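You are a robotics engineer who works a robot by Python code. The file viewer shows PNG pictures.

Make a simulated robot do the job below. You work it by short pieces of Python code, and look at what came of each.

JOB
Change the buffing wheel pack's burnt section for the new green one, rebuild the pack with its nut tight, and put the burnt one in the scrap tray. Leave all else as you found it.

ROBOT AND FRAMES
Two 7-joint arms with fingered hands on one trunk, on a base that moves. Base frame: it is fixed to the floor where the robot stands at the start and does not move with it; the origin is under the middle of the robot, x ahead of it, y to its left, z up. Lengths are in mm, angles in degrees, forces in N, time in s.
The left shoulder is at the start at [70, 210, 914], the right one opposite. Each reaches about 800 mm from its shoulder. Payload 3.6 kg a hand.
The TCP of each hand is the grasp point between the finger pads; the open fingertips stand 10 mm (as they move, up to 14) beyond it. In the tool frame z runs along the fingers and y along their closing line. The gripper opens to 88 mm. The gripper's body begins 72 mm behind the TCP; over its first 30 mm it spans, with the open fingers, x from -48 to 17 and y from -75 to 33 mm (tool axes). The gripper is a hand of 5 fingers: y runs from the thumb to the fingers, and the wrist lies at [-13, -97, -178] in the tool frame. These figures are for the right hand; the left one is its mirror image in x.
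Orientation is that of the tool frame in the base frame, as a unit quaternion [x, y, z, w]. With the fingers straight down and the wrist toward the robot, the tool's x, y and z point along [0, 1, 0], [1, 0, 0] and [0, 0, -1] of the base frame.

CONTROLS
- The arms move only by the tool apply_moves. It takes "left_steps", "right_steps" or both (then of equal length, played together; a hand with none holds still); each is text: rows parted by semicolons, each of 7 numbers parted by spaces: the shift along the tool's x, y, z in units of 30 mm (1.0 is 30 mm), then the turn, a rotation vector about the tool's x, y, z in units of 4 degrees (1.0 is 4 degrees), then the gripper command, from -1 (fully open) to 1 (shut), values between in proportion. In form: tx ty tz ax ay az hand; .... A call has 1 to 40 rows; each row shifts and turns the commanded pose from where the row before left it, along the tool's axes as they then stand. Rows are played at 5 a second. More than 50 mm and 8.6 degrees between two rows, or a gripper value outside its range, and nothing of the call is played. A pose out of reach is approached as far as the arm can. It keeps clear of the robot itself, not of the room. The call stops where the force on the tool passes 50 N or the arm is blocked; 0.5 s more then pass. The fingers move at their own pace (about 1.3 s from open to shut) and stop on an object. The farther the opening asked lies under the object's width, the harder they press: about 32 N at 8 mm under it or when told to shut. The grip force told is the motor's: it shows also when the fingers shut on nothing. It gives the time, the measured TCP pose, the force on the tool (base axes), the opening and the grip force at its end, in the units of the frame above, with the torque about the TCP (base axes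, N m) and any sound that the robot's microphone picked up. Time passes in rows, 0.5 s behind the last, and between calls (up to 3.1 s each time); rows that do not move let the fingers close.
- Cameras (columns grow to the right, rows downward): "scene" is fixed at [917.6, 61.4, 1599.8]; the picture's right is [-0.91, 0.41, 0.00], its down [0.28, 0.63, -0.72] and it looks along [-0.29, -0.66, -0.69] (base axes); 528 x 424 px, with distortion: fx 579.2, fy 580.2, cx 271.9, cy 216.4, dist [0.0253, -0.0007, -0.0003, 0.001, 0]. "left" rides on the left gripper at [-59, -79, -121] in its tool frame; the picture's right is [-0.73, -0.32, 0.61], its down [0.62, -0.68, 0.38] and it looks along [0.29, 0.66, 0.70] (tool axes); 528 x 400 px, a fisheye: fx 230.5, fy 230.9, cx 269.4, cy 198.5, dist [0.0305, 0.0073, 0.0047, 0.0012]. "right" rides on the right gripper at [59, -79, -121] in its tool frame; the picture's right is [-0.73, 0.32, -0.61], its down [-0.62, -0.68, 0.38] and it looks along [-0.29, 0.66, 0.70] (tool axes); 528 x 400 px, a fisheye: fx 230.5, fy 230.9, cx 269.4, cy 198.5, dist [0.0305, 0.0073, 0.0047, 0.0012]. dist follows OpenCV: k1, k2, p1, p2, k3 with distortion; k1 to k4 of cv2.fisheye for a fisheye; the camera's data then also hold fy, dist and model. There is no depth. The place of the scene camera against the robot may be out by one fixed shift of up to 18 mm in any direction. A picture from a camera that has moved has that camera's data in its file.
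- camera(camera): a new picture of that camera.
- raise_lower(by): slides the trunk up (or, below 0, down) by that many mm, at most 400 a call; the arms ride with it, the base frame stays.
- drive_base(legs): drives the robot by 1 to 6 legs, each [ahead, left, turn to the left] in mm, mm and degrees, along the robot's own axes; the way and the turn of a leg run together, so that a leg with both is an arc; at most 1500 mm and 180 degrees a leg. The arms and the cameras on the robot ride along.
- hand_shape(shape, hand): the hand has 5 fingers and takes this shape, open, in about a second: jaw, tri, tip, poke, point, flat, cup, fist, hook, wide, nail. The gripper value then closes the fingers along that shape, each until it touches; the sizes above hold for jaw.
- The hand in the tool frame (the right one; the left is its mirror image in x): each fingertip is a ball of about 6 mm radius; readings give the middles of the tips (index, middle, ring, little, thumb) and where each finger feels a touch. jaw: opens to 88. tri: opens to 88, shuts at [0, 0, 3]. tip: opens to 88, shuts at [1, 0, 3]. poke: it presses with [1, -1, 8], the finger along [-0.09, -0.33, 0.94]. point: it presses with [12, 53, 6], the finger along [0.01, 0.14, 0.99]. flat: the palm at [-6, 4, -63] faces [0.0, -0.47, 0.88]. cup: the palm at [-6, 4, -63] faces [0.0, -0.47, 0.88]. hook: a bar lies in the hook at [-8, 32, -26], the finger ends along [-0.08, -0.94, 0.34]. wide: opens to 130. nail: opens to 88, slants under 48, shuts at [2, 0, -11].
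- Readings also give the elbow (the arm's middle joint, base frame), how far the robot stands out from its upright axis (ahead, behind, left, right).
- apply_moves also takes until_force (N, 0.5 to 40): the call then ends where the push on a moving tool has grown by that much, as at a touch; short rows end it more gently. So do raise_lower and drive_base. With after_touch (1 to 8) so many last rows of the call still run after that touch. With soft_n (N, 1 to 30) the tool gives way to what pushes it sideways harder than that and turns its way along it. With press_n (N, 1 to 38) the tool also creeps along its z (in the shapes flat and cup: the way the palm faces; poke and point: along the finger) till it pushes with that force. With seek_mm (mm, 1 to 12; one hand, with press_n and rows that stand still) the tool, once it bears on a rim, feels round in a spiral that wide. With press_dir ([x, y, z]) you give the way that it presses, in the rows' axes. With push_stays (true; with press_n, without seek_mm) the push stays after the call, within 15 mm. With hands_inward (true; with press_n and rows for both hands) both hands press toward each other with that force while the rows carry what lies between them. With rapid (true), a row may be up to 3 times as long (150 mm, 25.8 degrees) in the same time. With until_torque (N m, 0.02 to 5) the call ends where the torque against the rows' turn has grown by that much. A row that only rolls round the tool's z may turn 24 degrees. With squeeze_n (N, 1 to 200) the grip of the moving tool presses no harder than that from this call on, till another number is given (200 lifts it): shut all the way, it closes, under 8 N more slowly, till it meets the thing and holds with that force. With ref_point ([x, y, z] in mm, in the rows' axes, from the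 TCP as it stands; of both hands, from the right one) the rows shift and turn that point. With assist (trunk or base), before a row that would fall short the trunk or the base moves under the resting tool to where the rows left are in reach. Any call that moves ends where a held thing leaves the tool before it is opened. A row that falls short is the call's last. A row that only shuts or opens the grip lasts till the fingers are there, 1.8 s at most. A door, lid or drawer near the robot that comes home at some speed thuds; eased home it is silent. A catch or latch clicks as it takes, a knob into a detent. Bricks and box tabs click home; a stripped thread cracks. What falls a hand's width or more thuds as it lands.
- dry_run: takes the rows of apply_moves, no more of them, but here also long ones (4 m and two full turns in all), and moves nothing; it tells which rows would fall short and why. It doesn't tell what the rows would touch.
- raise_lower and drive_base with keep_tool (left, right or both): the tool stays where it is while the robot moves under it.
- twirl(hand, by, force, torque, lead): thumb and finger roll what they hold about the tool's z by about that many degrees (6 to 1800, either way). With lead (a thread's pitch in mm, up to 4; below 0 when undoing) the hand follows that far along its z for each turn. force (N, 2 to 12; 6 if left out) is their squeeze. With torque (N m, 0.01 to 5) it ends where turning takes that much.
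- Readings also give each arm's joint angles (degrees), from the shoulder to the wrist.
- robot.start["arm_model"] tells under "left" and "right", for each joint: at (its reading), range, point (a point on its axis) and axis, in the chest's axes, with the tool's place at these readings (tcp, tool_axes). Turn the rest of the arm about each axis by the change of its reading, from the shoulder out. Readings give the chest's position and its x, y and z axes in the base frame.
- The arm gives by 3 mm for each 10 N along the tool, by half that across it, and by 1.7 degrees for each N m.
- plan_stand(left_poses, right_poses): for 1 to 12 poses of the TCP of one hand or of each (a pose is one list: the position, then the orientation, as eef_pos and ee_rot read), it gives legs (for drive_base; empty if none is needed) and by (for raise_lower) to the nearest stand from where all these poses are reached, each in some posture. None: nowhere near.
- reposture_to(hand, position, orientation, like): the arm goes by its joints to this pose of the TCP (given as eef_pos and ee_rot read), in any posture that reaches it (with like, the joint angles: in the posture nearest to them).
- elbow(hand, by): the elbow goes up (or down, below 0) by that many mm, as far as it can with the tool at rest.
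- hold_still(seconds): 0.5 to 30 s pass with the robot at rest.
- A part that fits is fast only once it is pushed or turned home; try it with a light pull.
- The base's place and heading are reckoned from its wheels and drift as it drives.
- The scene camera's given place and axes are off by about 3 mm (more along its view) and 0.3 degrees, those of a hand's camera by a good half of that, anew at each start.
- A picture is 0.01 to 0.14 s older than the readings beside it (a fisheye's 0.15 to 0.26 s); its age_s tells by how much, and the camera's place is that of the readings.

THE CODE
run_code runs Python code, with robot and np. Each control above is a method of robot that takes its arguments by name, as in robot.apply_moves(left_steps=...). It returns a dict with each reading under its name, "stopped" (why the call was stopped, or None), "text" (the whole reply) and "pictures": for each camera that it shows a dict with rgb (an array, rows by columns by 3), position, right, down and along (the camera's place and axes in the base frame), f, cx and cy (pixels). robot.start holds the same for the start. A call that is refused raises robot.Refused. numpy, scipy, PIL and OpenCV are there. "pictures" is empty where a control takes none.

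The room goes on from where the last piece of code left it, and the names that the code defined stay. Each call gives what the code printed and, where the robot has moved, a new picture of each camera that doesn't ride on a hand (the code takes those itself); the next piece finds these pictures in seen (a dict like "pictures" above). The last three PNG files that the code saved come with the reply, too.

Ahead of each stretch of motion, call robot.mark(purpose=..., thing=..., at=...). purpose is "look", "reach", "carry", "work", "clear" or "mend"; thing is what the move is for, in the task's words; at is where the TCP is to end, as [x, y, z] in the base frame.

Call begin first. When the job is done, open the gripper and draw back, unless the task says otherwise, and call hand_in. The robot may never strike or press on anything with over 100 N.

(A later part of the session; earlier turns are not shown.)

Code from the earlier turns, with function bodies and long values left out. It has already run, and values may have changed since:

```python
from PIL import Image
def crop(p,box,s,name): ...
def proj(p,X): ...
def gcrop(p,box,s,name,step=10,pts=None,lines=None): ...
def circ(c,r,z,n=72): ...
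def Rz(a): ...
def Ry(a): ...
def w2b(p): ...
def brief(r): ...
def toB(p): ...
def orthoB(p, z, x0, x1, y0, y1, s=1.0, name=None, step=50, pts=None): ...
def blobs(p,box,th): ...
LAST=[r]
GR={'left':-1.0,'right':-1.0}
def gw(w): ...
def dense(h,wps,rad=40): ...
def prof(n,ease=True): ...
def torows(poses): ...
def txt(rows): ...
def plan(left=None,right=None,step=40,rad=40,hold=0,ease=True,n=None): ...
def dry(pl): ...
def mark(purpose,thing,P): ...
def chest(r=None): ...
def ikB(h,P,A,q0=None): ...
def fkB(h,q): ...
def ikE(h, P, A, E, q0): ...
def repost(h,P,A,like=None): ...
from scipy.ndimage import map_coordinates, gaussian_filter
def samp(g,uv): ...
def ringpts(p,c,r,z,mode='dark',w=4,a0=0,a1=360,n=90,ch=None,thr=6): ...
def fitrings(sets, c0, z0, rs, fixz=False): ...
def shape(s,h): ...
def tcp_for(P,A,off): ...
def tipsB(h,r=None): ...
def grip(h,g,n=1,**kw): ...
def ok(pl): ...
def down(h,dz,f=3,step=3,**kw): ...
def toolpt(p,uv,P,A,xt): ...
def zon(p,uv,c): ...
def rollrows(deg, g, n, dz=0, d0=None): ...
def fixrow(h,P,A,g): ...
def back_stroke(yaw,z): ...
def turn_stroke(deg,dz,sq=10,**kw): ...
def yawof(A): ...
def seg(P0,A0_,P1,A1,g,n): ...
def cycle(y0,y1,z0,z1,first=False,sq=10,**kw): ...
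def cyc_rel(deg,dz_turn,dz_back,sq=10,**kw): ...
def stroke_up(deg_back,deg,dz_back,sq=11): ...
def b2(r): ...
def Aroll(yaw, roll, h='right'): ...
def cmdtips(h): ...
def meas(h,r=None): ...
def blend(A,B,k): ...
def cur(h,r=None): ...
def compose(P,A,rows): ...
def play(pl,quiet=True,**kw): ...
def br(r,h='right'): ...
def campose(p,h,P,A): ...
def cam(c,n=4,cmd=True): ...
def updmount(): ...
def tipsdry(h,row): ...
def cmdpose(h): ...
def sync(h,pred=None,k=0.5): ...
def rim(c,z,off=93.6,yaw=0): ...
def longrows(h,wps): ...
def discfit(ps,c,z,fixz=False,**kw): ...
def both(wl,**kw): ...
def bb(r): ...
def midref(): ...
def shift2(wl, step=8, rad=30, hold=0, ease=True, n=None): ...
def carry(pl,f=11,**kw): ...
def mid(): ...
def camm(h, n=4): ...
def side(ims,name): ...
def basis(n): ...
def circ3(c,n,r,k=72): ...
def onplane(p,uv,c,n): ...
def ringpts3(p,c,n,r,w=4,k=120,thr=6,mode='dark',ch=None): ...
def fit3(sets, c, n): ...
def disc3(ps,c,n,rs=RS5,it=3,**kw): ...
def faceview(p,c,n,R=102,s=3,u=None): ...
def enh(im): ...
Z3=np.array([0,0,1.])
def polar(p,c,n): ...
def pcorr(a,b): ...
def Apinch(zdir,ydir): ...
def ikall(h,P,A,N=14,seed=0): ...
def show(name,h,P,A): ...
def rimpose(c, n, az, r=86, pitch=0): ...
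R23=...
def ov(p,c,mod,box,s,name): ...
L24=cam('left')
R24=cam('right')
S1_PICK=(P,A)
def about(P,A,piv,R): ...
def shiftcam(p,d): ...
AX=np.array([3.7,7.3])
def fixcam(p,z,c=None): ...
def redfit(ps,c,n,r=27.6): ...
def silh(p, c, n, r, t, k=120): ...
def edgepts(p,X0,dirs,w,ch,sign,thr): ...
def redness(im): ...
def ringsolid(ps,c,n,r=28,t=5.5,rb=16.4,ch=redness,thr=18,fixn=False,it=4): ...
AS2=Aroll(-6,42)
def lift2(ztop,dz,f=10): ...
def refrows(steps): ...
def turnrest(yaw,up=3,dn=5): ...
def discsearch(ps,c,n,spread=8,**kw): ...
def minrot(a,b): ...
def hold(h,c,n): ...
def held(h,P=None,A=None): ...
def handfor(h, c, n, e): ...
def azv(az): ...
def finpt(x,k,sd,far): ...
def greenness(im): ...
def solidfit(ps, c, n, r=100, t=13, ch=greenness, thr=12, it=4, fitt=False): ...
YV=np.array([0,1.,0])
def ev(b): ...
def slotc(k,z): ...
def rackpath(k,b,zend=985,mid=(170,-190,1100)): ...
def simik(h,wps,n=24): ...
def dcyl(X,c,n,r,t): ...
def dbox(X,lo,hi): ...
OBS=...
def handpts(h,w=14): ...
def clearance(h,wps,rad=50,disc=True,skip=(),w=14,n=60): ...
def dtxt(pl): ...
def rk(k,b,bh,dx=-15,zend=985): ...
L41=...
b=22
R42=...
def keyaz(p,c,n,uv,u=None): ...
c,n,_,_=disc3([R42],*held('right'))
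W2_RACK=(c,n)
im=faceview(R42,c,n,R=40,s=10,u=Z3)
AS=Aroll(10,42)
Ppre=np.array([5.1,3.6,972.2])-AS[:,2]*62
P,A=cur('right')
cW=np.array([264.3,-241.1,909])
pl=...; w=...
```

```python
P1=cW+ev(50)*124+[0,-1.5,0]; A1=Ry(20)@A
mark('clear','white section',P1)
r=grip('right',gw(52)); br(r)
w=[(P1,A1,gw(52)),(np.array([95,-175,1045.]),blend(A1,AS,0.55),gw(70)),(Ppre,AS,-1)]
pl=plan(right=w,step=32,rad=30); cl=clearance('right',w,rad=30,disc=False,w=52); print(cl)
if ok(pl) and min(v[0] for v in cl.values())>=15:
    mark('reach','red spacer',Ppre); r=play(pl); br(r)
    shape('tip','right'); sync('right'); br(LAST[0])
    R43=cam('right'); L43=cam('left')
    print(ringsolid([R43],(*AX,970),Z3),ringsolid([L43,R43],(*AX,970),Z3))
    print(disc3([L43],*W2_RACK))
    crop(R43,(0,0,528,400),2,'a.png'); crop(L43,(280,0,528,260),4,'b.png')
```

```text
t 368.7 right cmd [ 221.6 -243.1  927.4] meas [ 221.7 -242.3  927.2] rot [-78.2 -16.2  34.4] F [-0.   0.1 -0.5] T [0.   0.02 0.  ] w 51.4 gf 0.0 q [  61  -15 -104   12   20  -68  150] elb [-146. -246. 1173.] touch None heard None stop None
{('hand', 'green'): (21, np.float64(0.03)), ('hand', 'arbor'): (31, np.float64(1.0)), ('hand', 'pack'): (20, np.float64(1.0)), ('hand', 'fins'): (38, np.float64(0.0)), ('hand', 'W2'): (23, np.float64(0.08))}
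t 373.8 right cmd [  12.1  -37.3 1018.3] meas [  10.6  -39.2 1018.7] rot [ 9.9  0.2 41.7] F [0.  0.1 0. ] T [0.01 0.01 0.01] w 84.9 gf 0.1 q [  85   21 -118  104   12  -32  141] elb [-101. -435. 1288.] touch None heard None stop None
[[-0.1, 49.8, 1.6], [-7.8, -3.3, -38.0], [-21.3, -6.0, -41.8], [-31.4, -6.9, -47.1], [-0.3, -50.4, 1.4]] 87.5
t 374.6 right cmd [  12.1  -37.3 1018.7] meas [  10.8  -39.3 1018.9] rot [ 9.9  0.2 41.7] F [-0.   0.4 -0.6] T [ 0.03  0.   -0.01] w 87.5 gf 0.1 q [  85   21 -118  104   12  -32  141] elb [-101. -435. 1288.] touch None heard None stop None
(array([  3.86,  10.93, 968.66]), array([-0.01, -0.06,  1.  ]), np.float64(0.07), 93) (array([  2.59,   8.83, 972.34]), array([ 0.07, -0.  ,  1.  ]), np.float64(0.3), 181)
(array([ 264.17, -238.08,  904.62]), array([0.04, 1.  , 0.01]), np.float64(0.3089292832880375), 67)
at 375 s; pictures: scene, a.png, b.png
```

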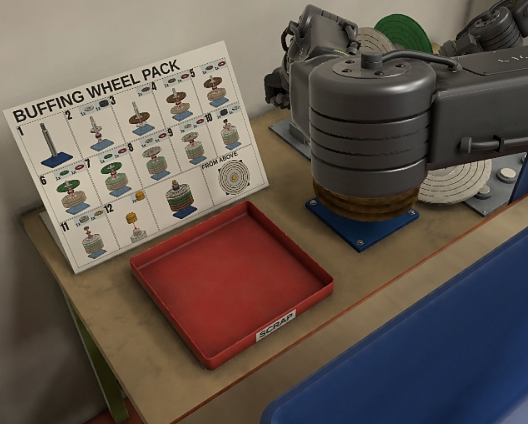

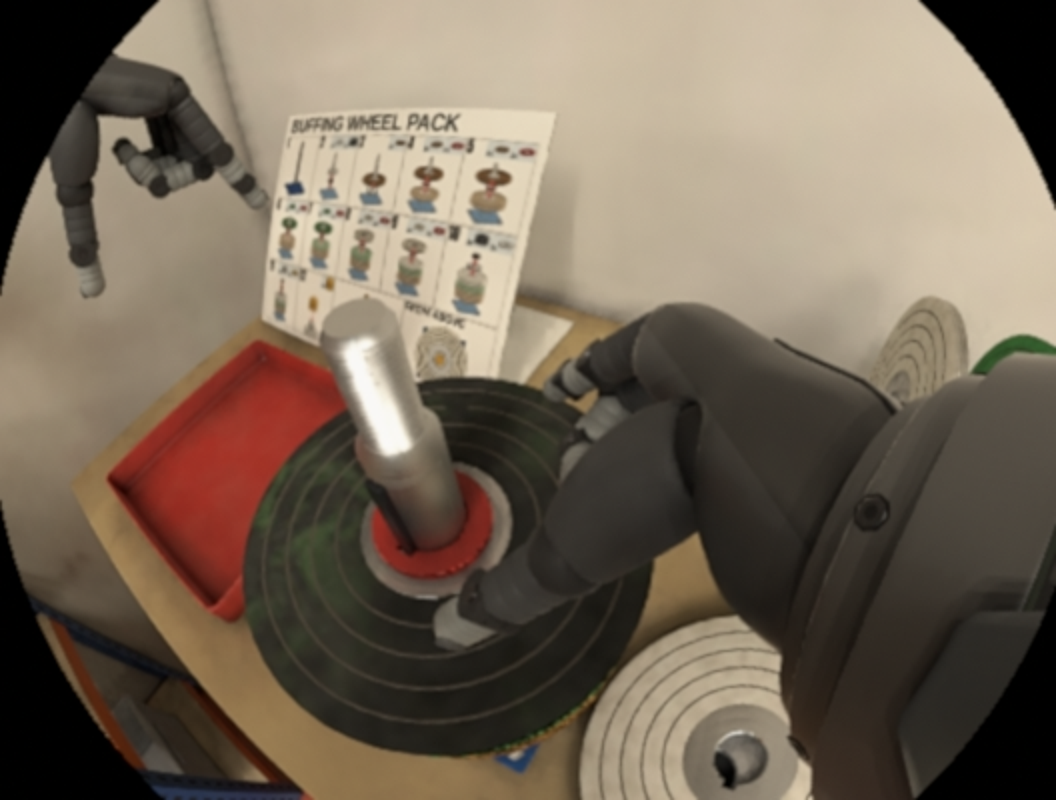

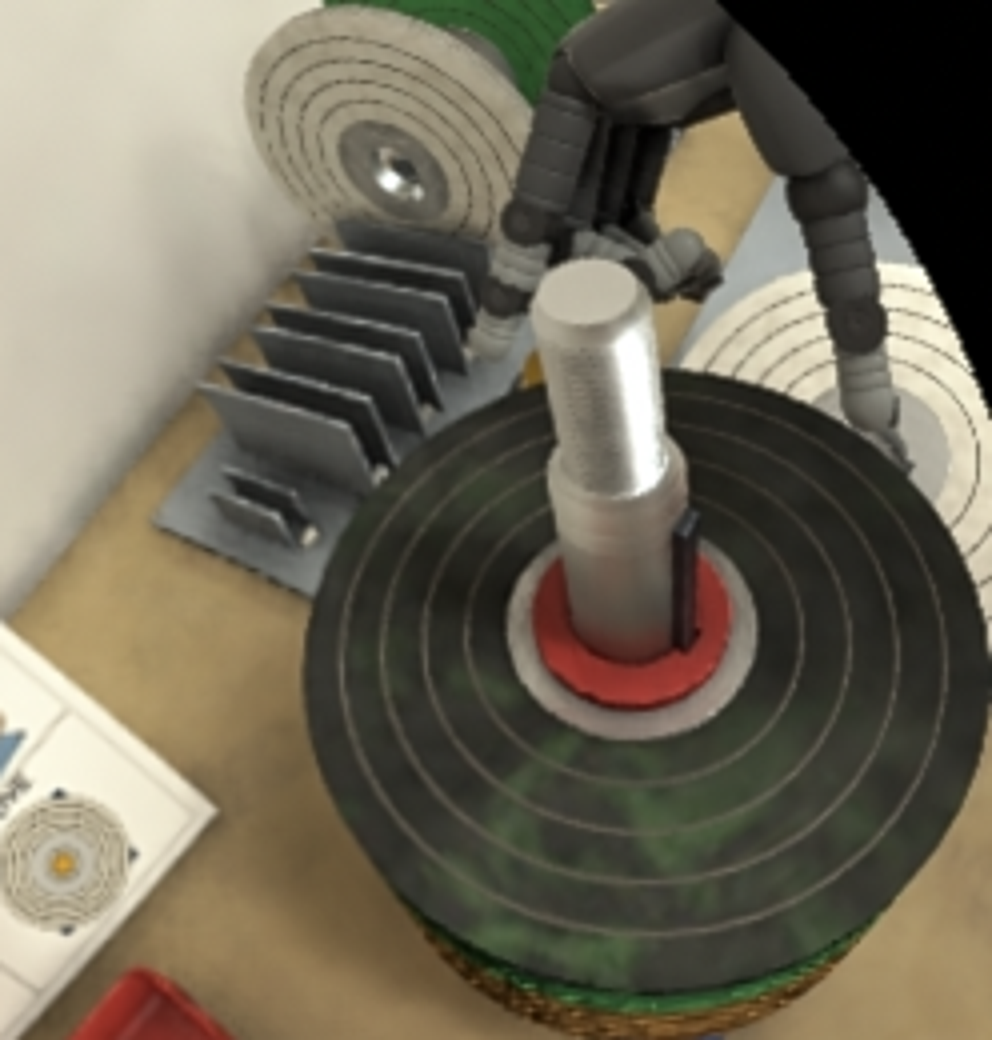

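```python
import linecache
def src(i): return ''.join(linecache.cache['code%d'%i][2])
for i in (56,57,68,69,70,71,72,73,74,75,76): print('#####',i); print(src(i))
```

```text
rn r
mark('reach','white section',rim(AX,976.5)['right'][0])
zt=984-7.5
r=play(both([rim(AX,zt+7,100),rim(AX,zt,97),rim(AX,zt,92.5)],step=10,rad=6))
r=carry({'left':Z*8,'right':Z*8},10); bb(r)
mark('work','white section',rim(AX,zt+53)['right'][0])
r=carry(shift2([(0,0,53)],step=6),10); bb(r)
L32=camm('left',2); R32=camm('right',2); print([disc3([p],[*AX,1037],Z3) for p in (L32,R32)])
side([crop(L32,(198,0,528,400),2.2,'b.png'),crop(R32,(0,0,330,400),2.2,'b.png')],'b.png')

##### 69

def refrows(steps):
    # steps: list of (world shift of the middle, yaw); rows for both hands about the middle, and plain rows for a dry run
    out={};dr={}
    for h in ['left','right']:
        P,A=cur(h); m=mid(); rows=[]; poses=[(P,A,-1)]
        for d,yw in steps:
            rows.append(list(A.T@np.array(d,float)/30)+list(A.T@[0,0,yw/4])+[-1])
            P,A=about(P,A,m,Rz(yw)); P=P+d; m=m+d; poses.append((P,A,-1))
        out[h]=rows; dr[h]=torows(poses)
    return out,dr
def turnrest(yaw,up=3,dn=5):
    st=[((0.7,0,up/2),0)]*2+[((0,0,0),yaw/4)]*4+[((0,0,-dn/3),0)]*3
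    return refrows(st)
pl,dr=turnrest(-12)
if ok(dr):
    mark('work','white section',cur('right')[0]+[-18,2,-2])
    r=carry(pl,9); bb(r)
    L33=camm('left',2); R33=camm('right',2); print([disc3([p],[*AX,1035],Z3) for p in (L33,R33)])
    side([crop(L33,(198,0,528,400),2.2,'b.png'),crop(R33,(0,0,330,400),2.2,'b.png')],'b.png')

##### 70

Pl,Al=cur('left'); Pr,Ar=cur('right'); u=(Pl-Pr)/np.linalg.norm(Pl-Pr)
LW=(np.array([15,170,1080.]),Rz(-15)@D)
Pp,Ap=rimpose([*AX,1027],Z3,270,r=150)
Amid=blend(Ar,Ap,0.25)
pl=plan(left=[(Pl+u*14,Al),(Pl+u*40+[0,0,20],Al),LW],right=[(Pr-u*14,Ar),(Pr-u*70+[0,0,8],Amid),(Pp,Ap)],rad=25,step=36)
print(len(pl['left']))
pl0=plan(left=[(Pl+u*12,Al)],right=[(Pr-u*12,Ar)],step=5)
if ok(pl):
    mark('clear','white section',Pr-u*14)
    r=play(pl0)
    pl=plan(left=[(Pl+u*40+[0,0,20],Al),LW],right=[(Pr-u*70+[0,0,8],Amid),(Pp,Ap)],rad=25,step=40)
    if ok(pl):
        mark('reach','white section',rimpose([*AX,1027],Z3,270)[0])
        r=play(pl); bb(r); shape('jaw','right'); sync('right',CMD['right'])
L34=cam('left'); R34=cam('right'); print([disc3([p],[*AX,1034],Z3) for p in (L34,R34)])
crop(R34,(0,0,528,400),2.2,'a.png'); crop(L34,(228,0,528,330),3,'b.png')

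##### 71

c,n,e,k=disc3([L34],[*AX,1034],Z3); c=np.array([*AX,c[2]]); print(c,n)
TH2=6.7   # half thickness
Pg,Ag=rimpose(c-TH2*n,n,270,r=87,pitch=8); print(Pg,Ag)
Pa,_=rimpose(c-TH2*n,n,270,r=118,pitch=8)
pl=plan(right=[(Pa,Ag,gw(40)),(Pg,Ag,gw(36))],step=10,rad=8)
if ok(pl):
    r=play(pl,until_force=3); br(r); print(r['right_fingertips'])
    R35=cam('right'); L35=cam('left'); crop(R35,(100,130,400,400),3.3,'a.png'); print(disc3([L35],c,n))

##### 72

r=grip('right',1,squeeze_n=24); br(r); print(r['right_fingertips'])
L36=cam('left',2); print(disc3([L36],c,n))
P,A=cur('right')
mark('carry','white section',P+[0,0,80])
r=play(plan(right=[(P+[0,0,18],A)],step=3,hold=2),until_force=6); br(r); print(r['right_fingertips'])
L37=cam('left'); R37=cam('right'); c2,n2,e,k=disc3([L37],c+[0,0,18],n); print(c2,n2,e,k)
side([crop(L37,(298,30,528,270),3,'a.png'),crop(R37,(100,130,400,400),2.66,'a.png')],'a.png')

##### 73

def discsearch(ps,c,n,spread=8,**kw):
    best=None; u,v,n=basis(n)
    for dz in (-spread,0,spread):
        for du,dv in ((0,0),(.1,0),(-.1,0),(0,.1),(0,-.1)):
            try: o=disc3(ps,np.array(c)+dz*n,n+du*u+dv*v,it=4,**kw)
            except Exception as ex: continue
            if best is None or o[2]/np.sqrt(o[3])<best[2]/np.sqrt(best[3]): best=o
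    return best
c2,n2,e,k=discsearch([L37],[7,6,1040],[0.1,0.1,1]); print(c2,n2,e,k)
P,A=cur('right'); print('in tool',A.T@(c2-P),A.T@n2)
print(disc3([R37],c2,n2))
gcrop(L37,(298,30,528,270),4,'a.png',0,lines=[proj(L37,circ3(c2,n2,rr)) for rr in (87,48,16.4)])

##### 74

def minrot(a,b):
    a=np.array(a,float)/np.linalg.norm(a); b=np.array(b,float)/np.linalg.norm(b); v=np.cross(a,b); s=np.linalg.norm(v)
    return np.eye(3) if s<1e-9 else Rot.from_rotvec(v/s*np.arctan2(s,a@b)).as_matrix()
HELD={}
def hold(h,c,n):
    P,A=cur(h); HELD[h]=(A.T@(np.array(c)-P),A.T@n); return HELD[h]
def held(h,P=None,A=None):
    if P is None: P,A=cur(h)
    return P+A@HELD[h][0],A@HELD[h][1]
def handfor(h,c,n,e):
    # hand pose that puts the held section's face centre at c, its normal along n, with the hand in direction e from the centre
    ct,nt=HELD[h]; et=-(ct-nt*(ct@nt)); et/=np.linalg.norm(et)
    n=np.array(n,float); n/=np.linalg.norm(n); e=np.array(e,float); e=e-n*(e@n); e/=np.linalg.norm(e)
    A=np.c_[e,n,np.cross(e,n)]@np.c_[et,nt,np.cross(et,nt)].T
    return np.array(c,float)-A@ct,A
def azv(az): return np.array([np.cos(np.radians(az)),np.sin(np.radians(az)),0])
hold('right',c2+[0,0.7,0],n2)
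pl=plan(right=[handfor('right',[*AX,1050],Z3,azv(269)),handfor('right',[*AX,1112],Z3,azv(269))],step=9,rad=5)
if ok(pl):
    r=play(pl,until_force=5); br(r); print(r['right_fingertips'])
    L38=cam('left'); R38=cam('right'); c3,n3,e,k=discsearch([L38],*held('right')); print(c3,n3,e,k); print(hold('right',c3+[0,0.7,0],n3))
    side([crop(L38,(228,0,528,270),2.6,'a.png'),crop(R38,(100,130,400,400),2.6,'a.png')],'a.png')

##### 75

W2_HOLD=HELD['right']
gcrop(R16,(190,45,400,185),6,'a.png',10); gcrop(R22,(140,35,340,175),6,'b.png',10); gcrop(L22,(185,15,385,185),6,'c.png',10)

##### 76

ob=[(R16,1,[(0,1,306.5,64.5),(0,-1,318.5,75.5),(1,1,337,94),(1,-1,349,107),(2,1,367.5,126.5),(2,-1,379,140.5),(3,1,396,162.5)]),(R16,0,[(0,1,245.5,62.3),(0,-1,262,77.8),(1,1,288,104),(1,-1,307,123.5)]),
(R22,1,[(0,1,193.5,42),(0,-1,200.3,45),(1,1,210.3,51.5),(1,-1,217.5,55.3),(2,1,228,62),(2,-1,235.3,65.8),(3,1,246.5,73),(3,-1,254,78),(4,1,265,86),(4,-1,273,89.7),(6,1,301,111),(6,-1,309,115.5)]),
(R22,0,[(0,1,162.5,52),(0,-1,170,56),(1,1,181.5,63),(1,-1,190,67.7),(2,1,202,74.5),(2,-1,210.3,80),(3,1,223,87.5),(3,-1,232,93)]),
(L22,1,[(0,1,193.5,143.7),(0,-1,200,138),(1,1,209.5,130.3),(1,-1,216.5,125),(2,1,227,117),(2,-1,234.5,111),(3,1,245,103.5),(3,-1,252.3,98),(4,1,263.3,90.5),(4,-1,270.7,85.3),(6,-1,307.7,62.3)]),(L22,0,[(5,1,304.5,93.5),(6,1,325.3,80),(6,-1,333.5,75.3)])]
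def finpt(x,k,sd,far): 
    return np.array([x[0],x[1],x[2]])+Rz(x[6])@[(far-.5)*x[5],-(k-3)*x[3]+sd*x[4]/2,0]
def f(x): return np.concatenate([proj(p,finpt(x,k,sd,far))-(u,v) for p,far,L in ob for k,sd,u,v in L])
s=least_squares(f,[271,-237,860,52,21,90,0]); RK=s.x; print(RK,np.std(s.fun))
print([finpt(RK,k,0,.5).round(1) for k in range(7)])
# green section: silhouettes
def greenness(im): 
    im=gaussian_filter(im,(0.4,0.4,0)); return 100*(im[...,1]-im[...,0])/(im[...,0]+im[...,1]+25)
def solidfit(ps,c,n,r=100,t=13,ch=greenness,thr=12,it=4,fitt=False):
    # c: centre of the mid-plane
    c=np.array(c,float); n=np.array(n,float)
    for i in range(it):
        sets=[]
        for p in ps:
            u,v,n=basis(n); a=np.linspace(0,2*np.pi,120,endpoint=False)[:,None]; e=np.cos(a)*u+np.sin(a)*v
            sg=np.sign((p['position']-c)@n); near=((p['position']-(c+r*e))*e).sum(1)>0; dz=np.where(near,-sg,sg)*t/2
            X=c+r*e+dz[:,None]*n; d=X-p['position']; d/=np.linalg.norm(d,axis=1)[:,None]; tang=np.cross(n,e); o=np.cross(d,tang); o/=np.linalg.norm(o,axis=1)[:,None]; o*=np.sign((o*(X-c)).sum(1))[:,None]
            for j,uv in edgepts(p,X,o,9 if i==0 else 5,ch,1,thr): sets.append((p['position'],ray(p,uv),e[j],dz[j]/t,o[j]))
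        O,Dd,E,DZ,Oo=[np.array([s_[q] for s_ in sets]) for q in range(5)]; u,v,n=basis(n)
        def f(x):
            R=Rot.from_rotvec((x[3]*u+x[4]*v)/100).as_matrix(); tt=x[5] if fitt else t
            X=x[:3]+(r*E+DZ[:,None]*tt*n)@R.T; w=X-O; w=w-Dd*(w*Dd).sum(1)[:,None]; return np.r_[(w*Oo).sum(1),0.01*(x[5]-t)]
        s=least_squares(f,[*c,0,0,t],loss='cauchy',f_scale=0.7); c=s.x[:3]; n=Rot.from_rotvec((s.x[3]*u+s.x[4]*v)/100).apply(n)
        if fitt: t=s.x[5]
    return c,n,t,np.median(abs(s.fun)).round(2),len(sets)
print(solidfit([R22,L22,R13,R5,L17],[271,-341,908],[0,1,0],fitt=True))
at 375 s; pictures: none, as the robot has not moved
```

```python
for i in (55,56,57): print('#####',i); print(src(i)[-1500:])
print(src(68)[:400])
def lightrings(p,c,n=Z3):
    q=dict(p); q['rgb']=255-p['rgb']; return disc3([q],c,n,thr=5)
for nm,p in (('R43',R43),('L43',L43)): print(nm,lightrings(p,[*AX,964]))
for nm,p in (('R23',R23),('R24',R24),('L24',L24)): print(nm,p['hand'][0].round(1),disc3([p],[*AX,984],Z3))
```

```text
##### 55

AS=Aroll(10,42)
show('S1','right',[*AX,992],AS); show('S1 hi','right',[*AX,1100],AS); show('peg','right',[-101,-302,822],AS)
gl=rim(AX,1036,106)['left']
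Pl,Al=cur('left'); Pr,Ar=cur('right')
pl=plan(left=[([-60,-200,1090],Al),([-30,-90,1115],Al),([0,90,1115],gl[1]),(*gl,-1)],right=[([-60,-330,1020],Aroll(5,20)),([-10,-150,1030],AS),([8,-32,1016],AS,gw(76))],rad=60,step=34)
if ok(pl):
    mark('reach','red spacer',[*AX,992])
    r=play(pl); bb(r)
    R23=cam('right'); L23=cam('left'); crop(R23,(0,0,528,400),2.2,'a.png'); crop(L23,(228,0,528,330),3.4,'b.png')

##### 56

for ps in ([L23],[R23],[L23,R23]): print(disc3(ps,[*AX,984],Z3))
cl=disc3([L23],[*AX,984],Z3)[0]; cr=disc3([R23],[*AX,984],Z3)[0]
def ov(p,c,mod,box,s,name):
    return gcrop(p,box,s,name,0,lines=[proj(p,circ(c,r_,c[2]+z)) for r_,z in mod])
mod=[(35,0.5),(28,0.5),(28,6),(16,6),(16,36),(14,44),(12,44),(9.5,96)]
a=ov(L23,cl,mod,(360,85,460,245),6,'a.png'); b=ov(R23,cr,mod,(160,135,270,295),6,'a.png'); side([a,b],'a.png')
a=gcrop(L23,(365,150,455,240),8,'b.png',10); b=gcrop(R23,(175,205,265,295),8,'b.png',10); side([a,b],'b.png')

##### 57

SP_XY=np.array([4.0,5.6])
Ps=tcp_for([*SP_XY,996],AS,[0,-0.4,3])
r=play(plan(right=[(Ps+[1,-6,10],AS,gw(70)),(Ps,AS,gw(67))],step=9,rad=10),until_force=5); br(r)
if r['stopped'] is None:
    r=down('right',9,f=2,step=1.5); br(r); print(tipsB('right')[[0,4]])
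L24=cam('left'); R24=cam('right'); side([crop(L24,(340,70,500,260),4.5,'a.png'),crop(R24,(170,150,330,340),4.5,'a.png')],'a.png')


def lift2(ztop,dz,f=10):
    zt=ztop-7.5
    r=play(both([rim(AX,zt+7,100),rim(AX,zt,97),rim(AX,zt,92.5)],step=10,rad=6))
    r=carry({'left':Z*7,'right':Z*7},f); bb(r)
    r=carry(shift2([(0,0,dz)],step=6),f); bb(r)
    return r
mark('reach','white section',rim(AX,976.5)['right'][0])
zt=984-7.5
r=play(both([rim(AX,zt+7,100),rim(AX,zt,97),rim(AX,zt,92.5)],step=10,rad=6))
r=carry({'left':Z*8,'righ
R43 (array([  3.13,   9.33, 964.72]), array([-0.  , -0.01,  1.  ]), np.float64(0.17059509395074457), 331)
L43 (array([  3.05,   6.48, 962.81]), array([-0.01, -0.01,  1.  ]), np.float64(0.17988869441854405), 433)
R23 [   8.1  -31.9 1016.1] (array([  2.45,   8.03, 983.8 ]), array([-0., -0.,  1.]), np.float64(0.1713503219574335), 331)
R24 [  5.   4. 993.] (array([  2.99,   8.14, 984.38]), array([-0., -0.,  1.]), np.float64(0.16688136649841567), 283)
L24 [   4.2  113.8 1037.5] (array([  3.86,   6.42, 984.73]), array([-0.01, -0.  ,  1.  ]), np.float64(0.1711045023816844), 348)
at 375 s; pictures: none, as the robot has not moved
```

```python
Pk,Ak=S1_PICK; Pk=Pk+[0,0.3,-20]
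mark('reach','red spacer',Pk)
r=play(plan(right=[(Pk+[1,-7,13],Ak,gw(70)),(Pk+[0,0,3.5],Ak,gw(65))],step=10,rad=10),until_force=5); br(r)
if r['stopped'] is None:
    r=down('right',5.5,f=2,step=1.2); br(r); print(tipsB('right')[[0,4]])
L44=cam('left'); R44=cam('right'); side([crop(L44,(370,90,510,260),5,'a.png'),crop(R44,(170,150,330,340),4.5,'a.png')],'a.png')
print(lightrings(R44,[*AX,964]))
```

```text
t 377.8 right cmd [  5.    3.8 975.6] meas [  4.3   4.5 974.7] rot [10.   1.  41.8] F [-0.3 -1.6  1. ] T [ 0.01 -0.02 -0.02] w 61.8 gf 0.0 q [  78   13 -117   95   11  -33  141] elb [-102. -396. 1246.] touch None heard None stop None
t 379.4 right cmd [  4.9   3.8 972.8] meas [  5.    3.3 973.7] rot [ 9.9  1.  41.8] F [-0.3 -0.4  1.9] T [ 0.01 -0.05 -0.02] w 63.6 gf 0.0 q [  78   13 -117   95   11  -33  141] elb [-101. -393. 1243.] touch [[-2.7, 42.5, 7.7], None, None, None, None] heard None stop stopped in row 5 (right hand): the force on the tool changed by as much as was asked; the commanded pose now lies on the row's line, as far along as the tool got
[[ 41.65  11.93 970.4 ]
 [-32.91  -2.15 973.21]]
(array([  2.92,   8.58, 964.38]), array([ 0.01, -0.01,  1.  ]), np.float64(0.1706433481747638), 303)
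at 379 s; pictures: scene, a.png
```

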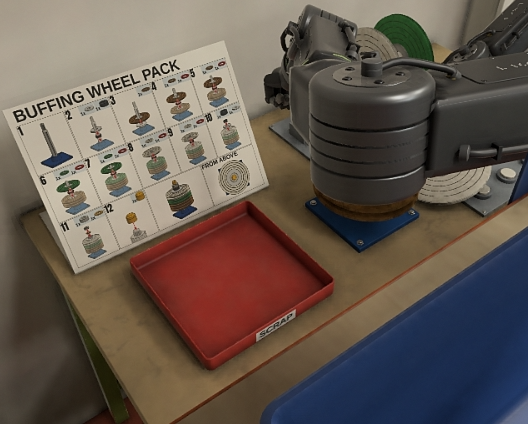

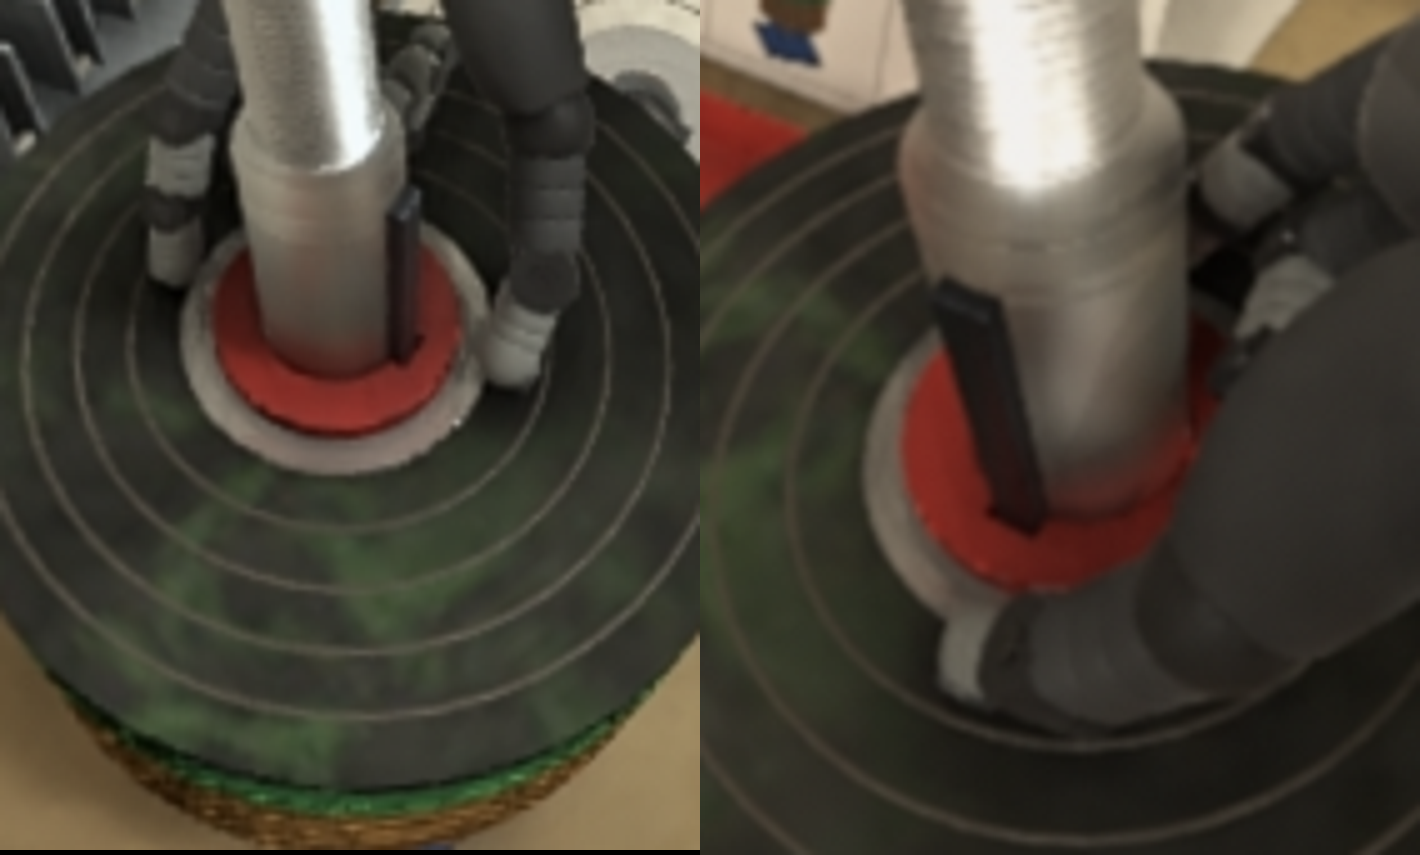

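```python
P,A=cur('right'); print(LAST[0]['right_fingertips'])
P1=P+[0,0,-0.7]
r=play({'right':torows([(P,A,GR['right']),(P1,A,GR['right'])])+[[0]*6+[gw(35)]]},squeeze_n=7); br(r); print(r['right_fingertips'],tipsB('right')[[0,4]])
P,A=cur('right'); S2_PICK=(P,A)
mark('carry','red spacer',P+[0,0,64])
r=play(plan(right=[(P+[0,0,14],A)],step=3)); br(r); print(r['right_fingertips'])
L45=cam('left'); R45=cam('right'); side([crop(L45,(370,90,510,260),5,'a.png'),crop(R45,(170,150,330,340),4.5,'a.png')],'a.png')
```

```text
[[-0.1, 37.6, 3.5], [-6.8, -3.2, -39.2], [-21.3, -6.1, -46.2], [-31.4, -6.4, -52.0], [0.1, -38.3, 1.6]]
t 380.8 right cmd [  4.8   3.8 972. ] meas [  3.5   3.1 974.8] rot [ 9.9  1.1 42.2] F [0.4 0.3 4.2] T [ 0.01 -0.04  0.01] w 39.5 gf 6.5 q [  78   13 -117   95   11  -33  141] elb [-100. -396. 1242.] touch [[-2.1, 26.9, 6.6], None, None, None, [-4.8, -26.7, 8.0]] heard None stop None
[[0.2, 26.4, 3.3], [-7.6, -2.8, -45.8], [-21.3, -5.7, -50.3], [-30.0, -6.8, -56.2], [0.3, -25.9, 3.2]] [[ 29.01   9.99 971.98]
 [-22.49   0.98 973.12]]
t 383.2 right cmd [  4.9   3.8 985.8] meas [  4.7   4.2 984.8] rot [ 9.9  1.4 42. ] F [-1.1  0.  -0.2] T [ 0.   -0.03  0.03] w 38.8 gf 2.8 q [  80   13 -116   96   13  -33  140] elb [ -99. -397. 1252.] touch [[-3.8, 27.1, 9.8], None, None, None, [-5.7, -28.0, 9.3]] heard None stop None
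[[0.4, 26.0, 4.1], [-7.6, -2.8, -45.8], [-20.9, -4.3, -52.1], [-31.1, -5.5, -55.8], [-1.0, -26.2, 2.8]]
at 383 s; pictures: scene, a.png
```

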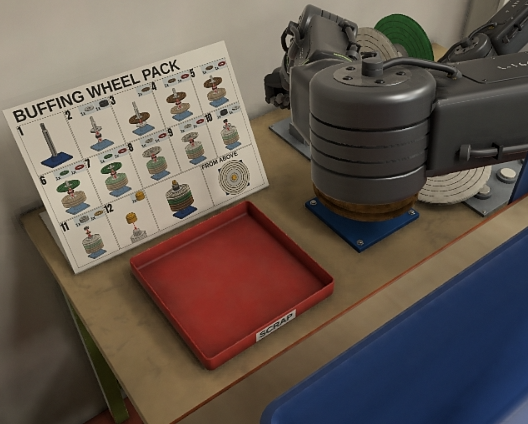

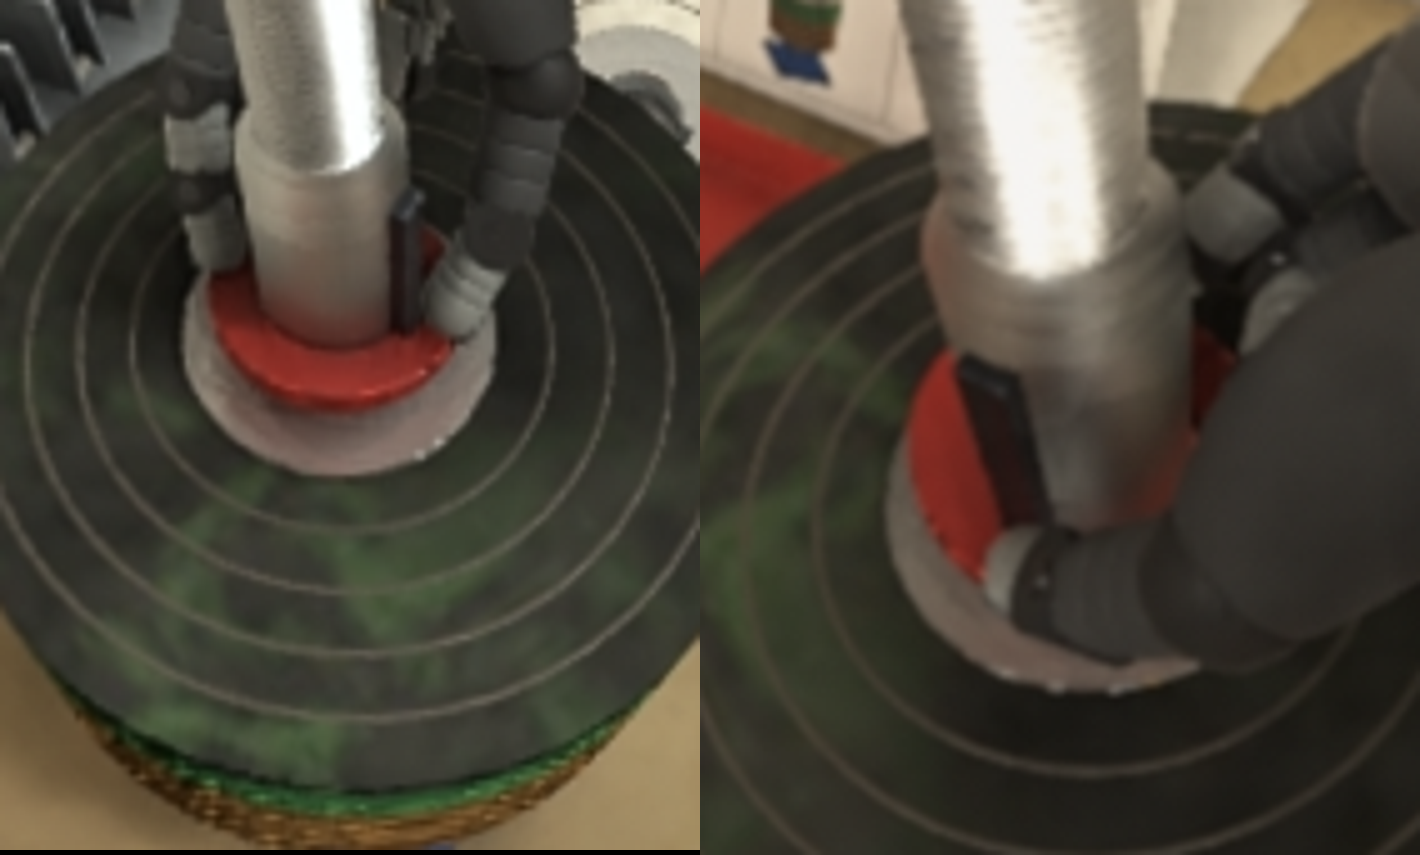

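```python
P,A=S2_PICK
r=play(plan(right=[(P+[0,0,64],A)],step=5)); br(r); print(r['right_fingertips'])
L46=cam('left'); R46=cam('right'); side([crop(L46,(370,70,510,240),5,'a.png'),crop(R46,(170,150,330,340),4.5,'a.png')],'a.png')
print(ringsolid([L46,R46],[*AX,1028],Z3))
```

```text
t 386.3 right cmd [   4.7    3.9 1036.1] meas [   4.9    4.6 1035.2] rot [ 9.9  1.4 42. ] F [-0.5 -0.3  0. ] T [0.01 0.01 0.01] w 38.5 gf 2.9 q [  88   14 -117  102   20  -35  140] elb [ -92. -398. 1292.] touch [[-4.4, 27.1, 9.1], None, None, None, [-5.1, -27.8, 8.8]] heard None stop None
[[1.2, 26.3, 4.3], [-7.6, -2.8, -45.8], [-20.9, -4.3, -52.1], [-31.1, -5.5, -55.8], [-1.0, -26.2, 2.8]]
(array([   2.03,    8.53, 1030.06]), array([-0.04, -0.03,  1.  ]), np.float64(0.22), 170)
at 386 s; pictures: scene, a.png
```

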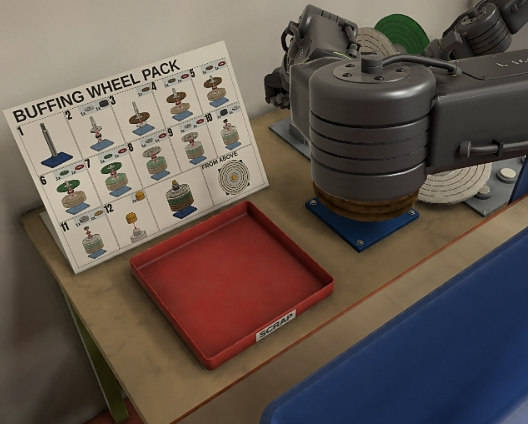

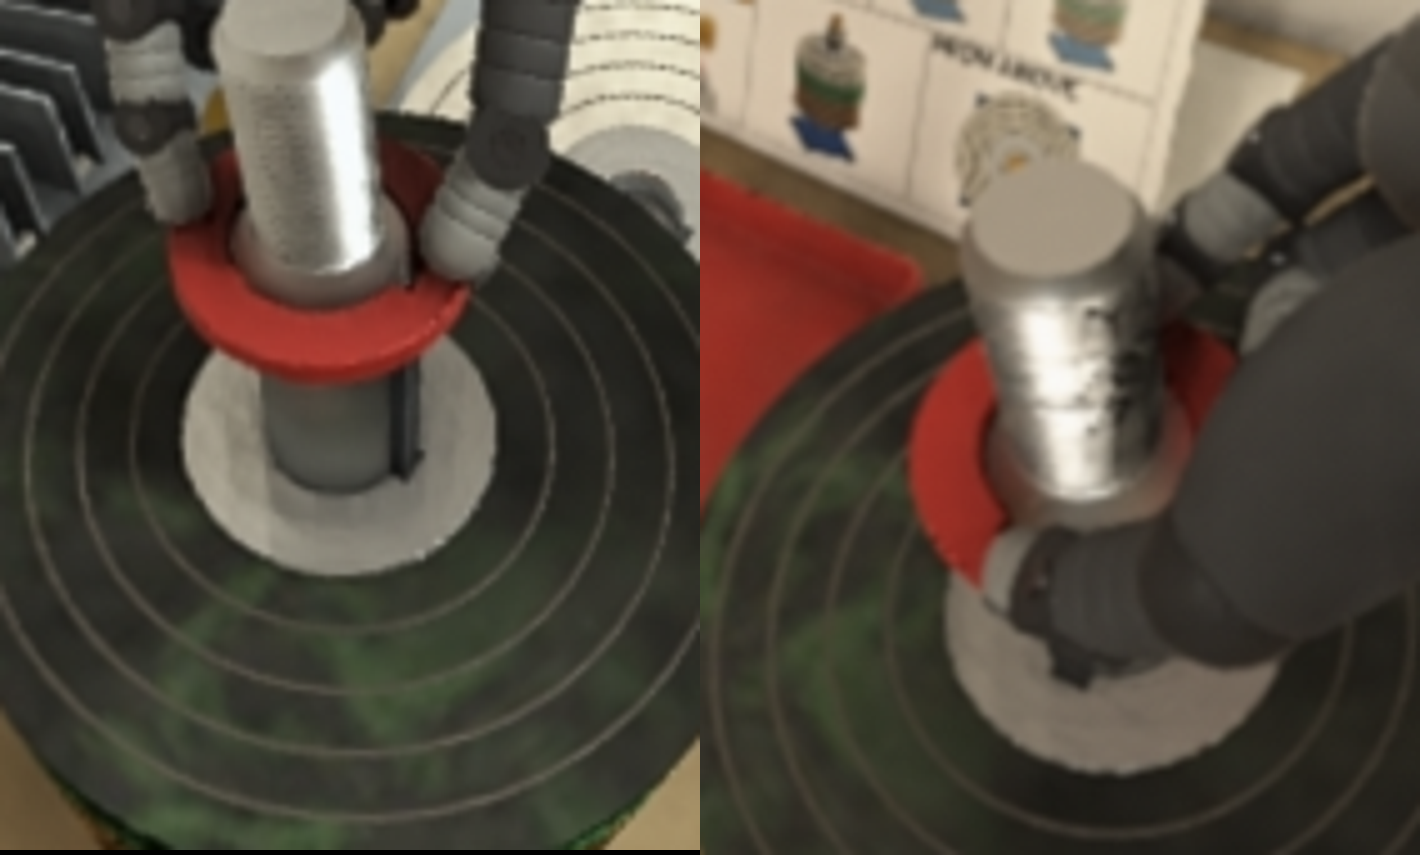

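```python
P,A=cur('right'); ax3=np.array([3.7,7.3,1025])
P1,A1=about(P,A,ax3,Rz(-16))
r=play(plan(right=[(P1,A1)],step=16))
r=down('right',4.5,f=1.5,step=1.5); br(r)
r=grip('right',gw(66)); br(r)
L47=cam('left'); R47=cam('right'); side([crop(L47,(370,70,510,240),5,'a.png'),crop(R47,(170,150,330,340),4.5,'a.png')],'a.png')
Rc_,dr=shiftcam(R47,np.array([*AX,964.3])-lightrings(R47,[*AX,964])[0]),0
Lc=shiftcam(L47,np.array([*AX,964.3])-lightrings(L47,[*AX,964])[0])
print(ringsolid([Lc,Rc_],[*AX,1025],Z3))
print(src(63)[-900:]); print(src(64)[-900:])
```

```text
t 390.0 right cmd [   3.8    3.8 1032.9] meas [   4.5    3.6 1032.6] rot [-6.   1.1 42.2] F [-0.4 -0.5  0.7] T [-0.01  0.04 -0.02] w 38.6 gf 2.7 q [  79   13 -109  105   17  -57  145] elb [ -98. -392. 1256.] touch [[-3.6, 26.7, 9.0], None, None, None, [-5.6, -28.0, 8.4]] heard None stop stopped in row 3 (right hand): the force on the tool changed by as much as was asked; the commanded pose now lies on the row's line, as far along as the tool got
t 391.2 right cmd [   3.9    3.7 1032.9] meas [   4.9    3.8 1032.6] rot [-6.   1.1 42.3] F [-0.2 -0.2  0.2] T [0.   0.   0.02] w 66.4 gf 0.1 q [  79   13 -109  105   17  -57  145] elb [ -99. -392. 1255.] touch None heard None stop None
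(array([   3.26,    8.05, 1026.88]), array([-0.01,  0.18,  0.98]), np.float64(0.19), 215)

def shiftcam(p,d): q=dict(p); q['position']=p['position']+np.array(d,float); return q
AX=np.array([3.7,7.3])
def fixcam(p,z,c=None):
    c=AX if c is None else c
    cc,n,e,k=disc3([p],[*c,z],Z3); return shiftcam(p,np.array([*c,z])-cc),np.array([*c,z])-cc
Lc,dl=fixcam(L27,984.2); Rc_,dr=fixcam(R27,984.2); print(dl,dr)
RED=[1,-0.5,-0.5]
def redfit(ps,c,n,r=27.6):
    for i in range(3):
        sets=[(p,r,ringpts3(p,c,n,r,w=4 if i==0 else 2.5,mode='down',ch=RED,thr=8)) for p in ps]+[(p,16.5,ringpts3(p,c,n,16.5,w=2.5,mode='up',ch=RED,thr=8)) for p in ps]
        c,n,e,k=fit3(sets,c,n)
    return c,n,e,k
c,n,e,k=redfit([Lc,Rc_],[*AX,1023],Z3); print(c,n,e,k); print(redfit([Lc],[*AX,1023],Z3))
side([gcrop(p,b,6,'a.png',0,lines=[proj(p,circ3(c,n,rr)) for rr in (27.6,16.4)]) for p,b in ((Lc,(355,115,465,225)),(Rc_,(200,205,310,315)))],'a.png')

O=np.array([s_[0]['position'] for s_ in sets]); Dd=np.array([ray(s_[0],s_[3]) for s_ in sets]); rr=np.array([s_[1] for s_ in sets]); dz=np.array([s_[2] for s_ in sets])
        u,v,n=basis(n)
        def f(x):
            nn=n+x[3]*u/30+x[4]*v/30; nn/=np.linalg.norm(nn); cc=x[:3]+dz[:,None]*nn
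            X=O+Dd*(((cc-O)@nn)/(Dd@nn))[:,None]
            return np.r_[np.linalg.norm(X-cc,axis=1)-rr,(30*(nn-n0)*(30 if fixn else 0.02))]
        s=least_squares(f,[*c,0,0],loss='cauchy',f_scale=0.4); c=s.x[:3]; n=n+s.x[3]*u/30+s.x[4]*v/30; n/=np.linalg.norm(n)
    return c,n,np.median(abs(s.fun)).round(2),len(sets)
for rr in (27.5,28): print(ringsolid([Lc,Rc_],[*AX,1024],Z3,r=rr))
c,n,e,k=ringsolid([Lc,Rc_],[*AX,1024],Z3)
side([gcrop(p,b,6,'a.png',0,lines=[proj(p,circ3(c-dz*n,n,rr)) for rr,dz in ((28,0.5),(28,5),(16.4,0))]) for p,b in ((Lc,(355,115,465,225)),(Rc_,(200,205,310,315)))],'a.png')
at 391 s; pictures: scene, a.png
```

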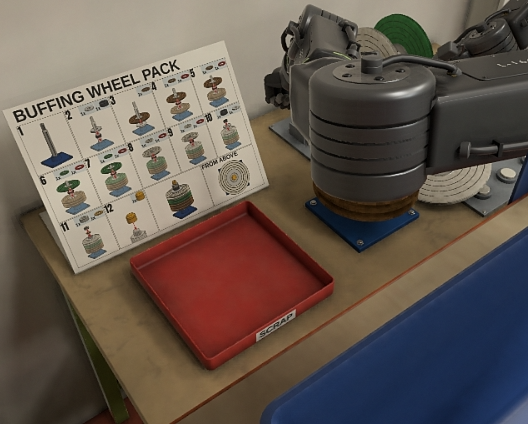

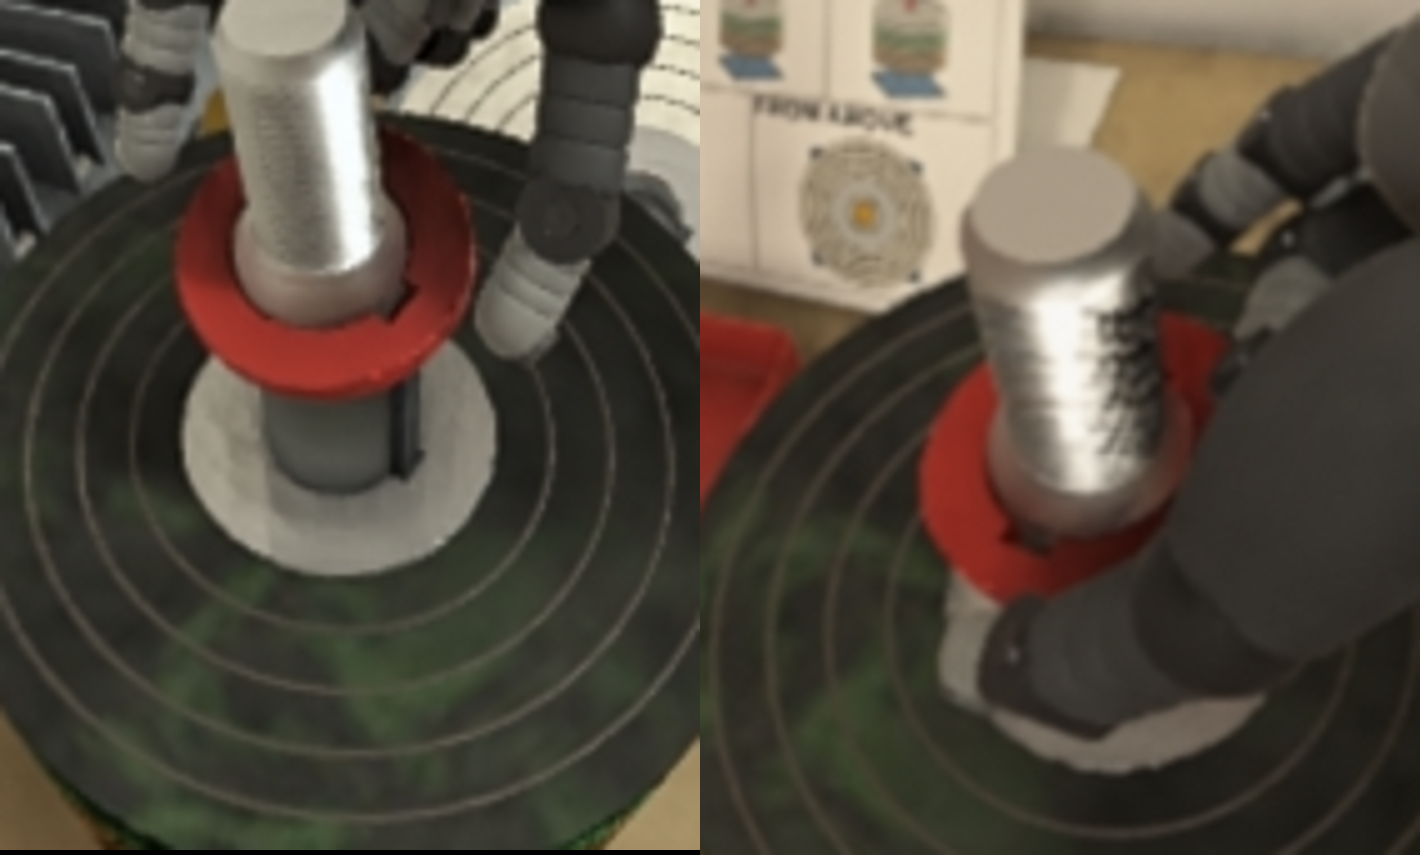

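```python
Pg=tcp_for([3.7,7.1,1023.7],AS2,[0.3,-0.4,3])
mark('reach','red spacer',Pg)
r=play(plan(right=[(Pg,AS2)],step=5))
r=grip('right',gw(36),squeeze_n=7); br(r); print(r['right_fingertips'])
P,A=cur('right'); S2_GRIP=(P,A)
mark('carry','red spacer',[152,-194,831])
r=play(plan(right=[(P+[0,0,14],A)],step=5),until_force=4); br(r)
L48=cam('left'); R48=cam('right'); side([crop(L48,(370,60,510,230),5,'a.png'),crop(R48,(170,150,330,340),4.5,'a.png')],'a.png')
def fixl(p,z=964.3): return shiftcam(p,np.array([*AX,z])-lightrings(p,[*AX,z])[0])
o=ringsolid([fixl(L48),fixl(R48)],[*AX,1040],[0,.1,1]); print(o, o[0]-cur('right')[0])
# where the washer lies
def goldness(im):
    im=gaussian_filter(im,(0.4,0.4,0)); return 100*(im[...,0]-im[...,2])/(im[...,0]+im[...,2]+25)
gcrop(R42,(240,350,340,400),8,'b.png',10,lines=[proj(R42,circ((152,-194),rr,827)) for rr in (12.2,22,25)])
```

```text
t 393.4 right cmd [   3.6    4.7 1026.7] meas [   4.     5.6 1026.3] rot [-6.1  0.1 42.2] F [-0.1  0.3  0.1] T [-0.02  0.    0.01] w 50.9 gf 7.3 q [  77   13 -108  105   15  -58  144] elb [-102. -393. 1241.] touch [[0.8, 27.8, 3.2], None, None, None, [0.0, -28.2, 2.3]] heard None stop None
[[-0.2, 31.0, 2.2], [-7.6, -3.0, -45.7], [-20.9, -5.6, -50.6], [-30.2, -6.6, -56.1], [-0.4, -32.1, 1.7]]
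t 394.6 right cmd [   3.6    4.7 1040.4] meas [   3.6    4.  1039.7] rot [-6.1  0.1 42.2] F [-0.2 -0.4  0.3] T [ 0.01  0.03 -0.04] w 50.4 gf 6.8 q [  78   13 -107  106   16  -59  143] elb [-100. -395. 1252.] touch [[0.1, 27.6, 2.4], None, None, None, [0.2, -28.4, 1.6]] heard None stop None
(array([   2.86,    6.49, 1039.24]), array([-0.  ,  0.13,  0.99]), np.float64(0.21), 211) [-0.71  1.77 -1.21]
at 395 s; pictures: scene, a.png, b.png
```

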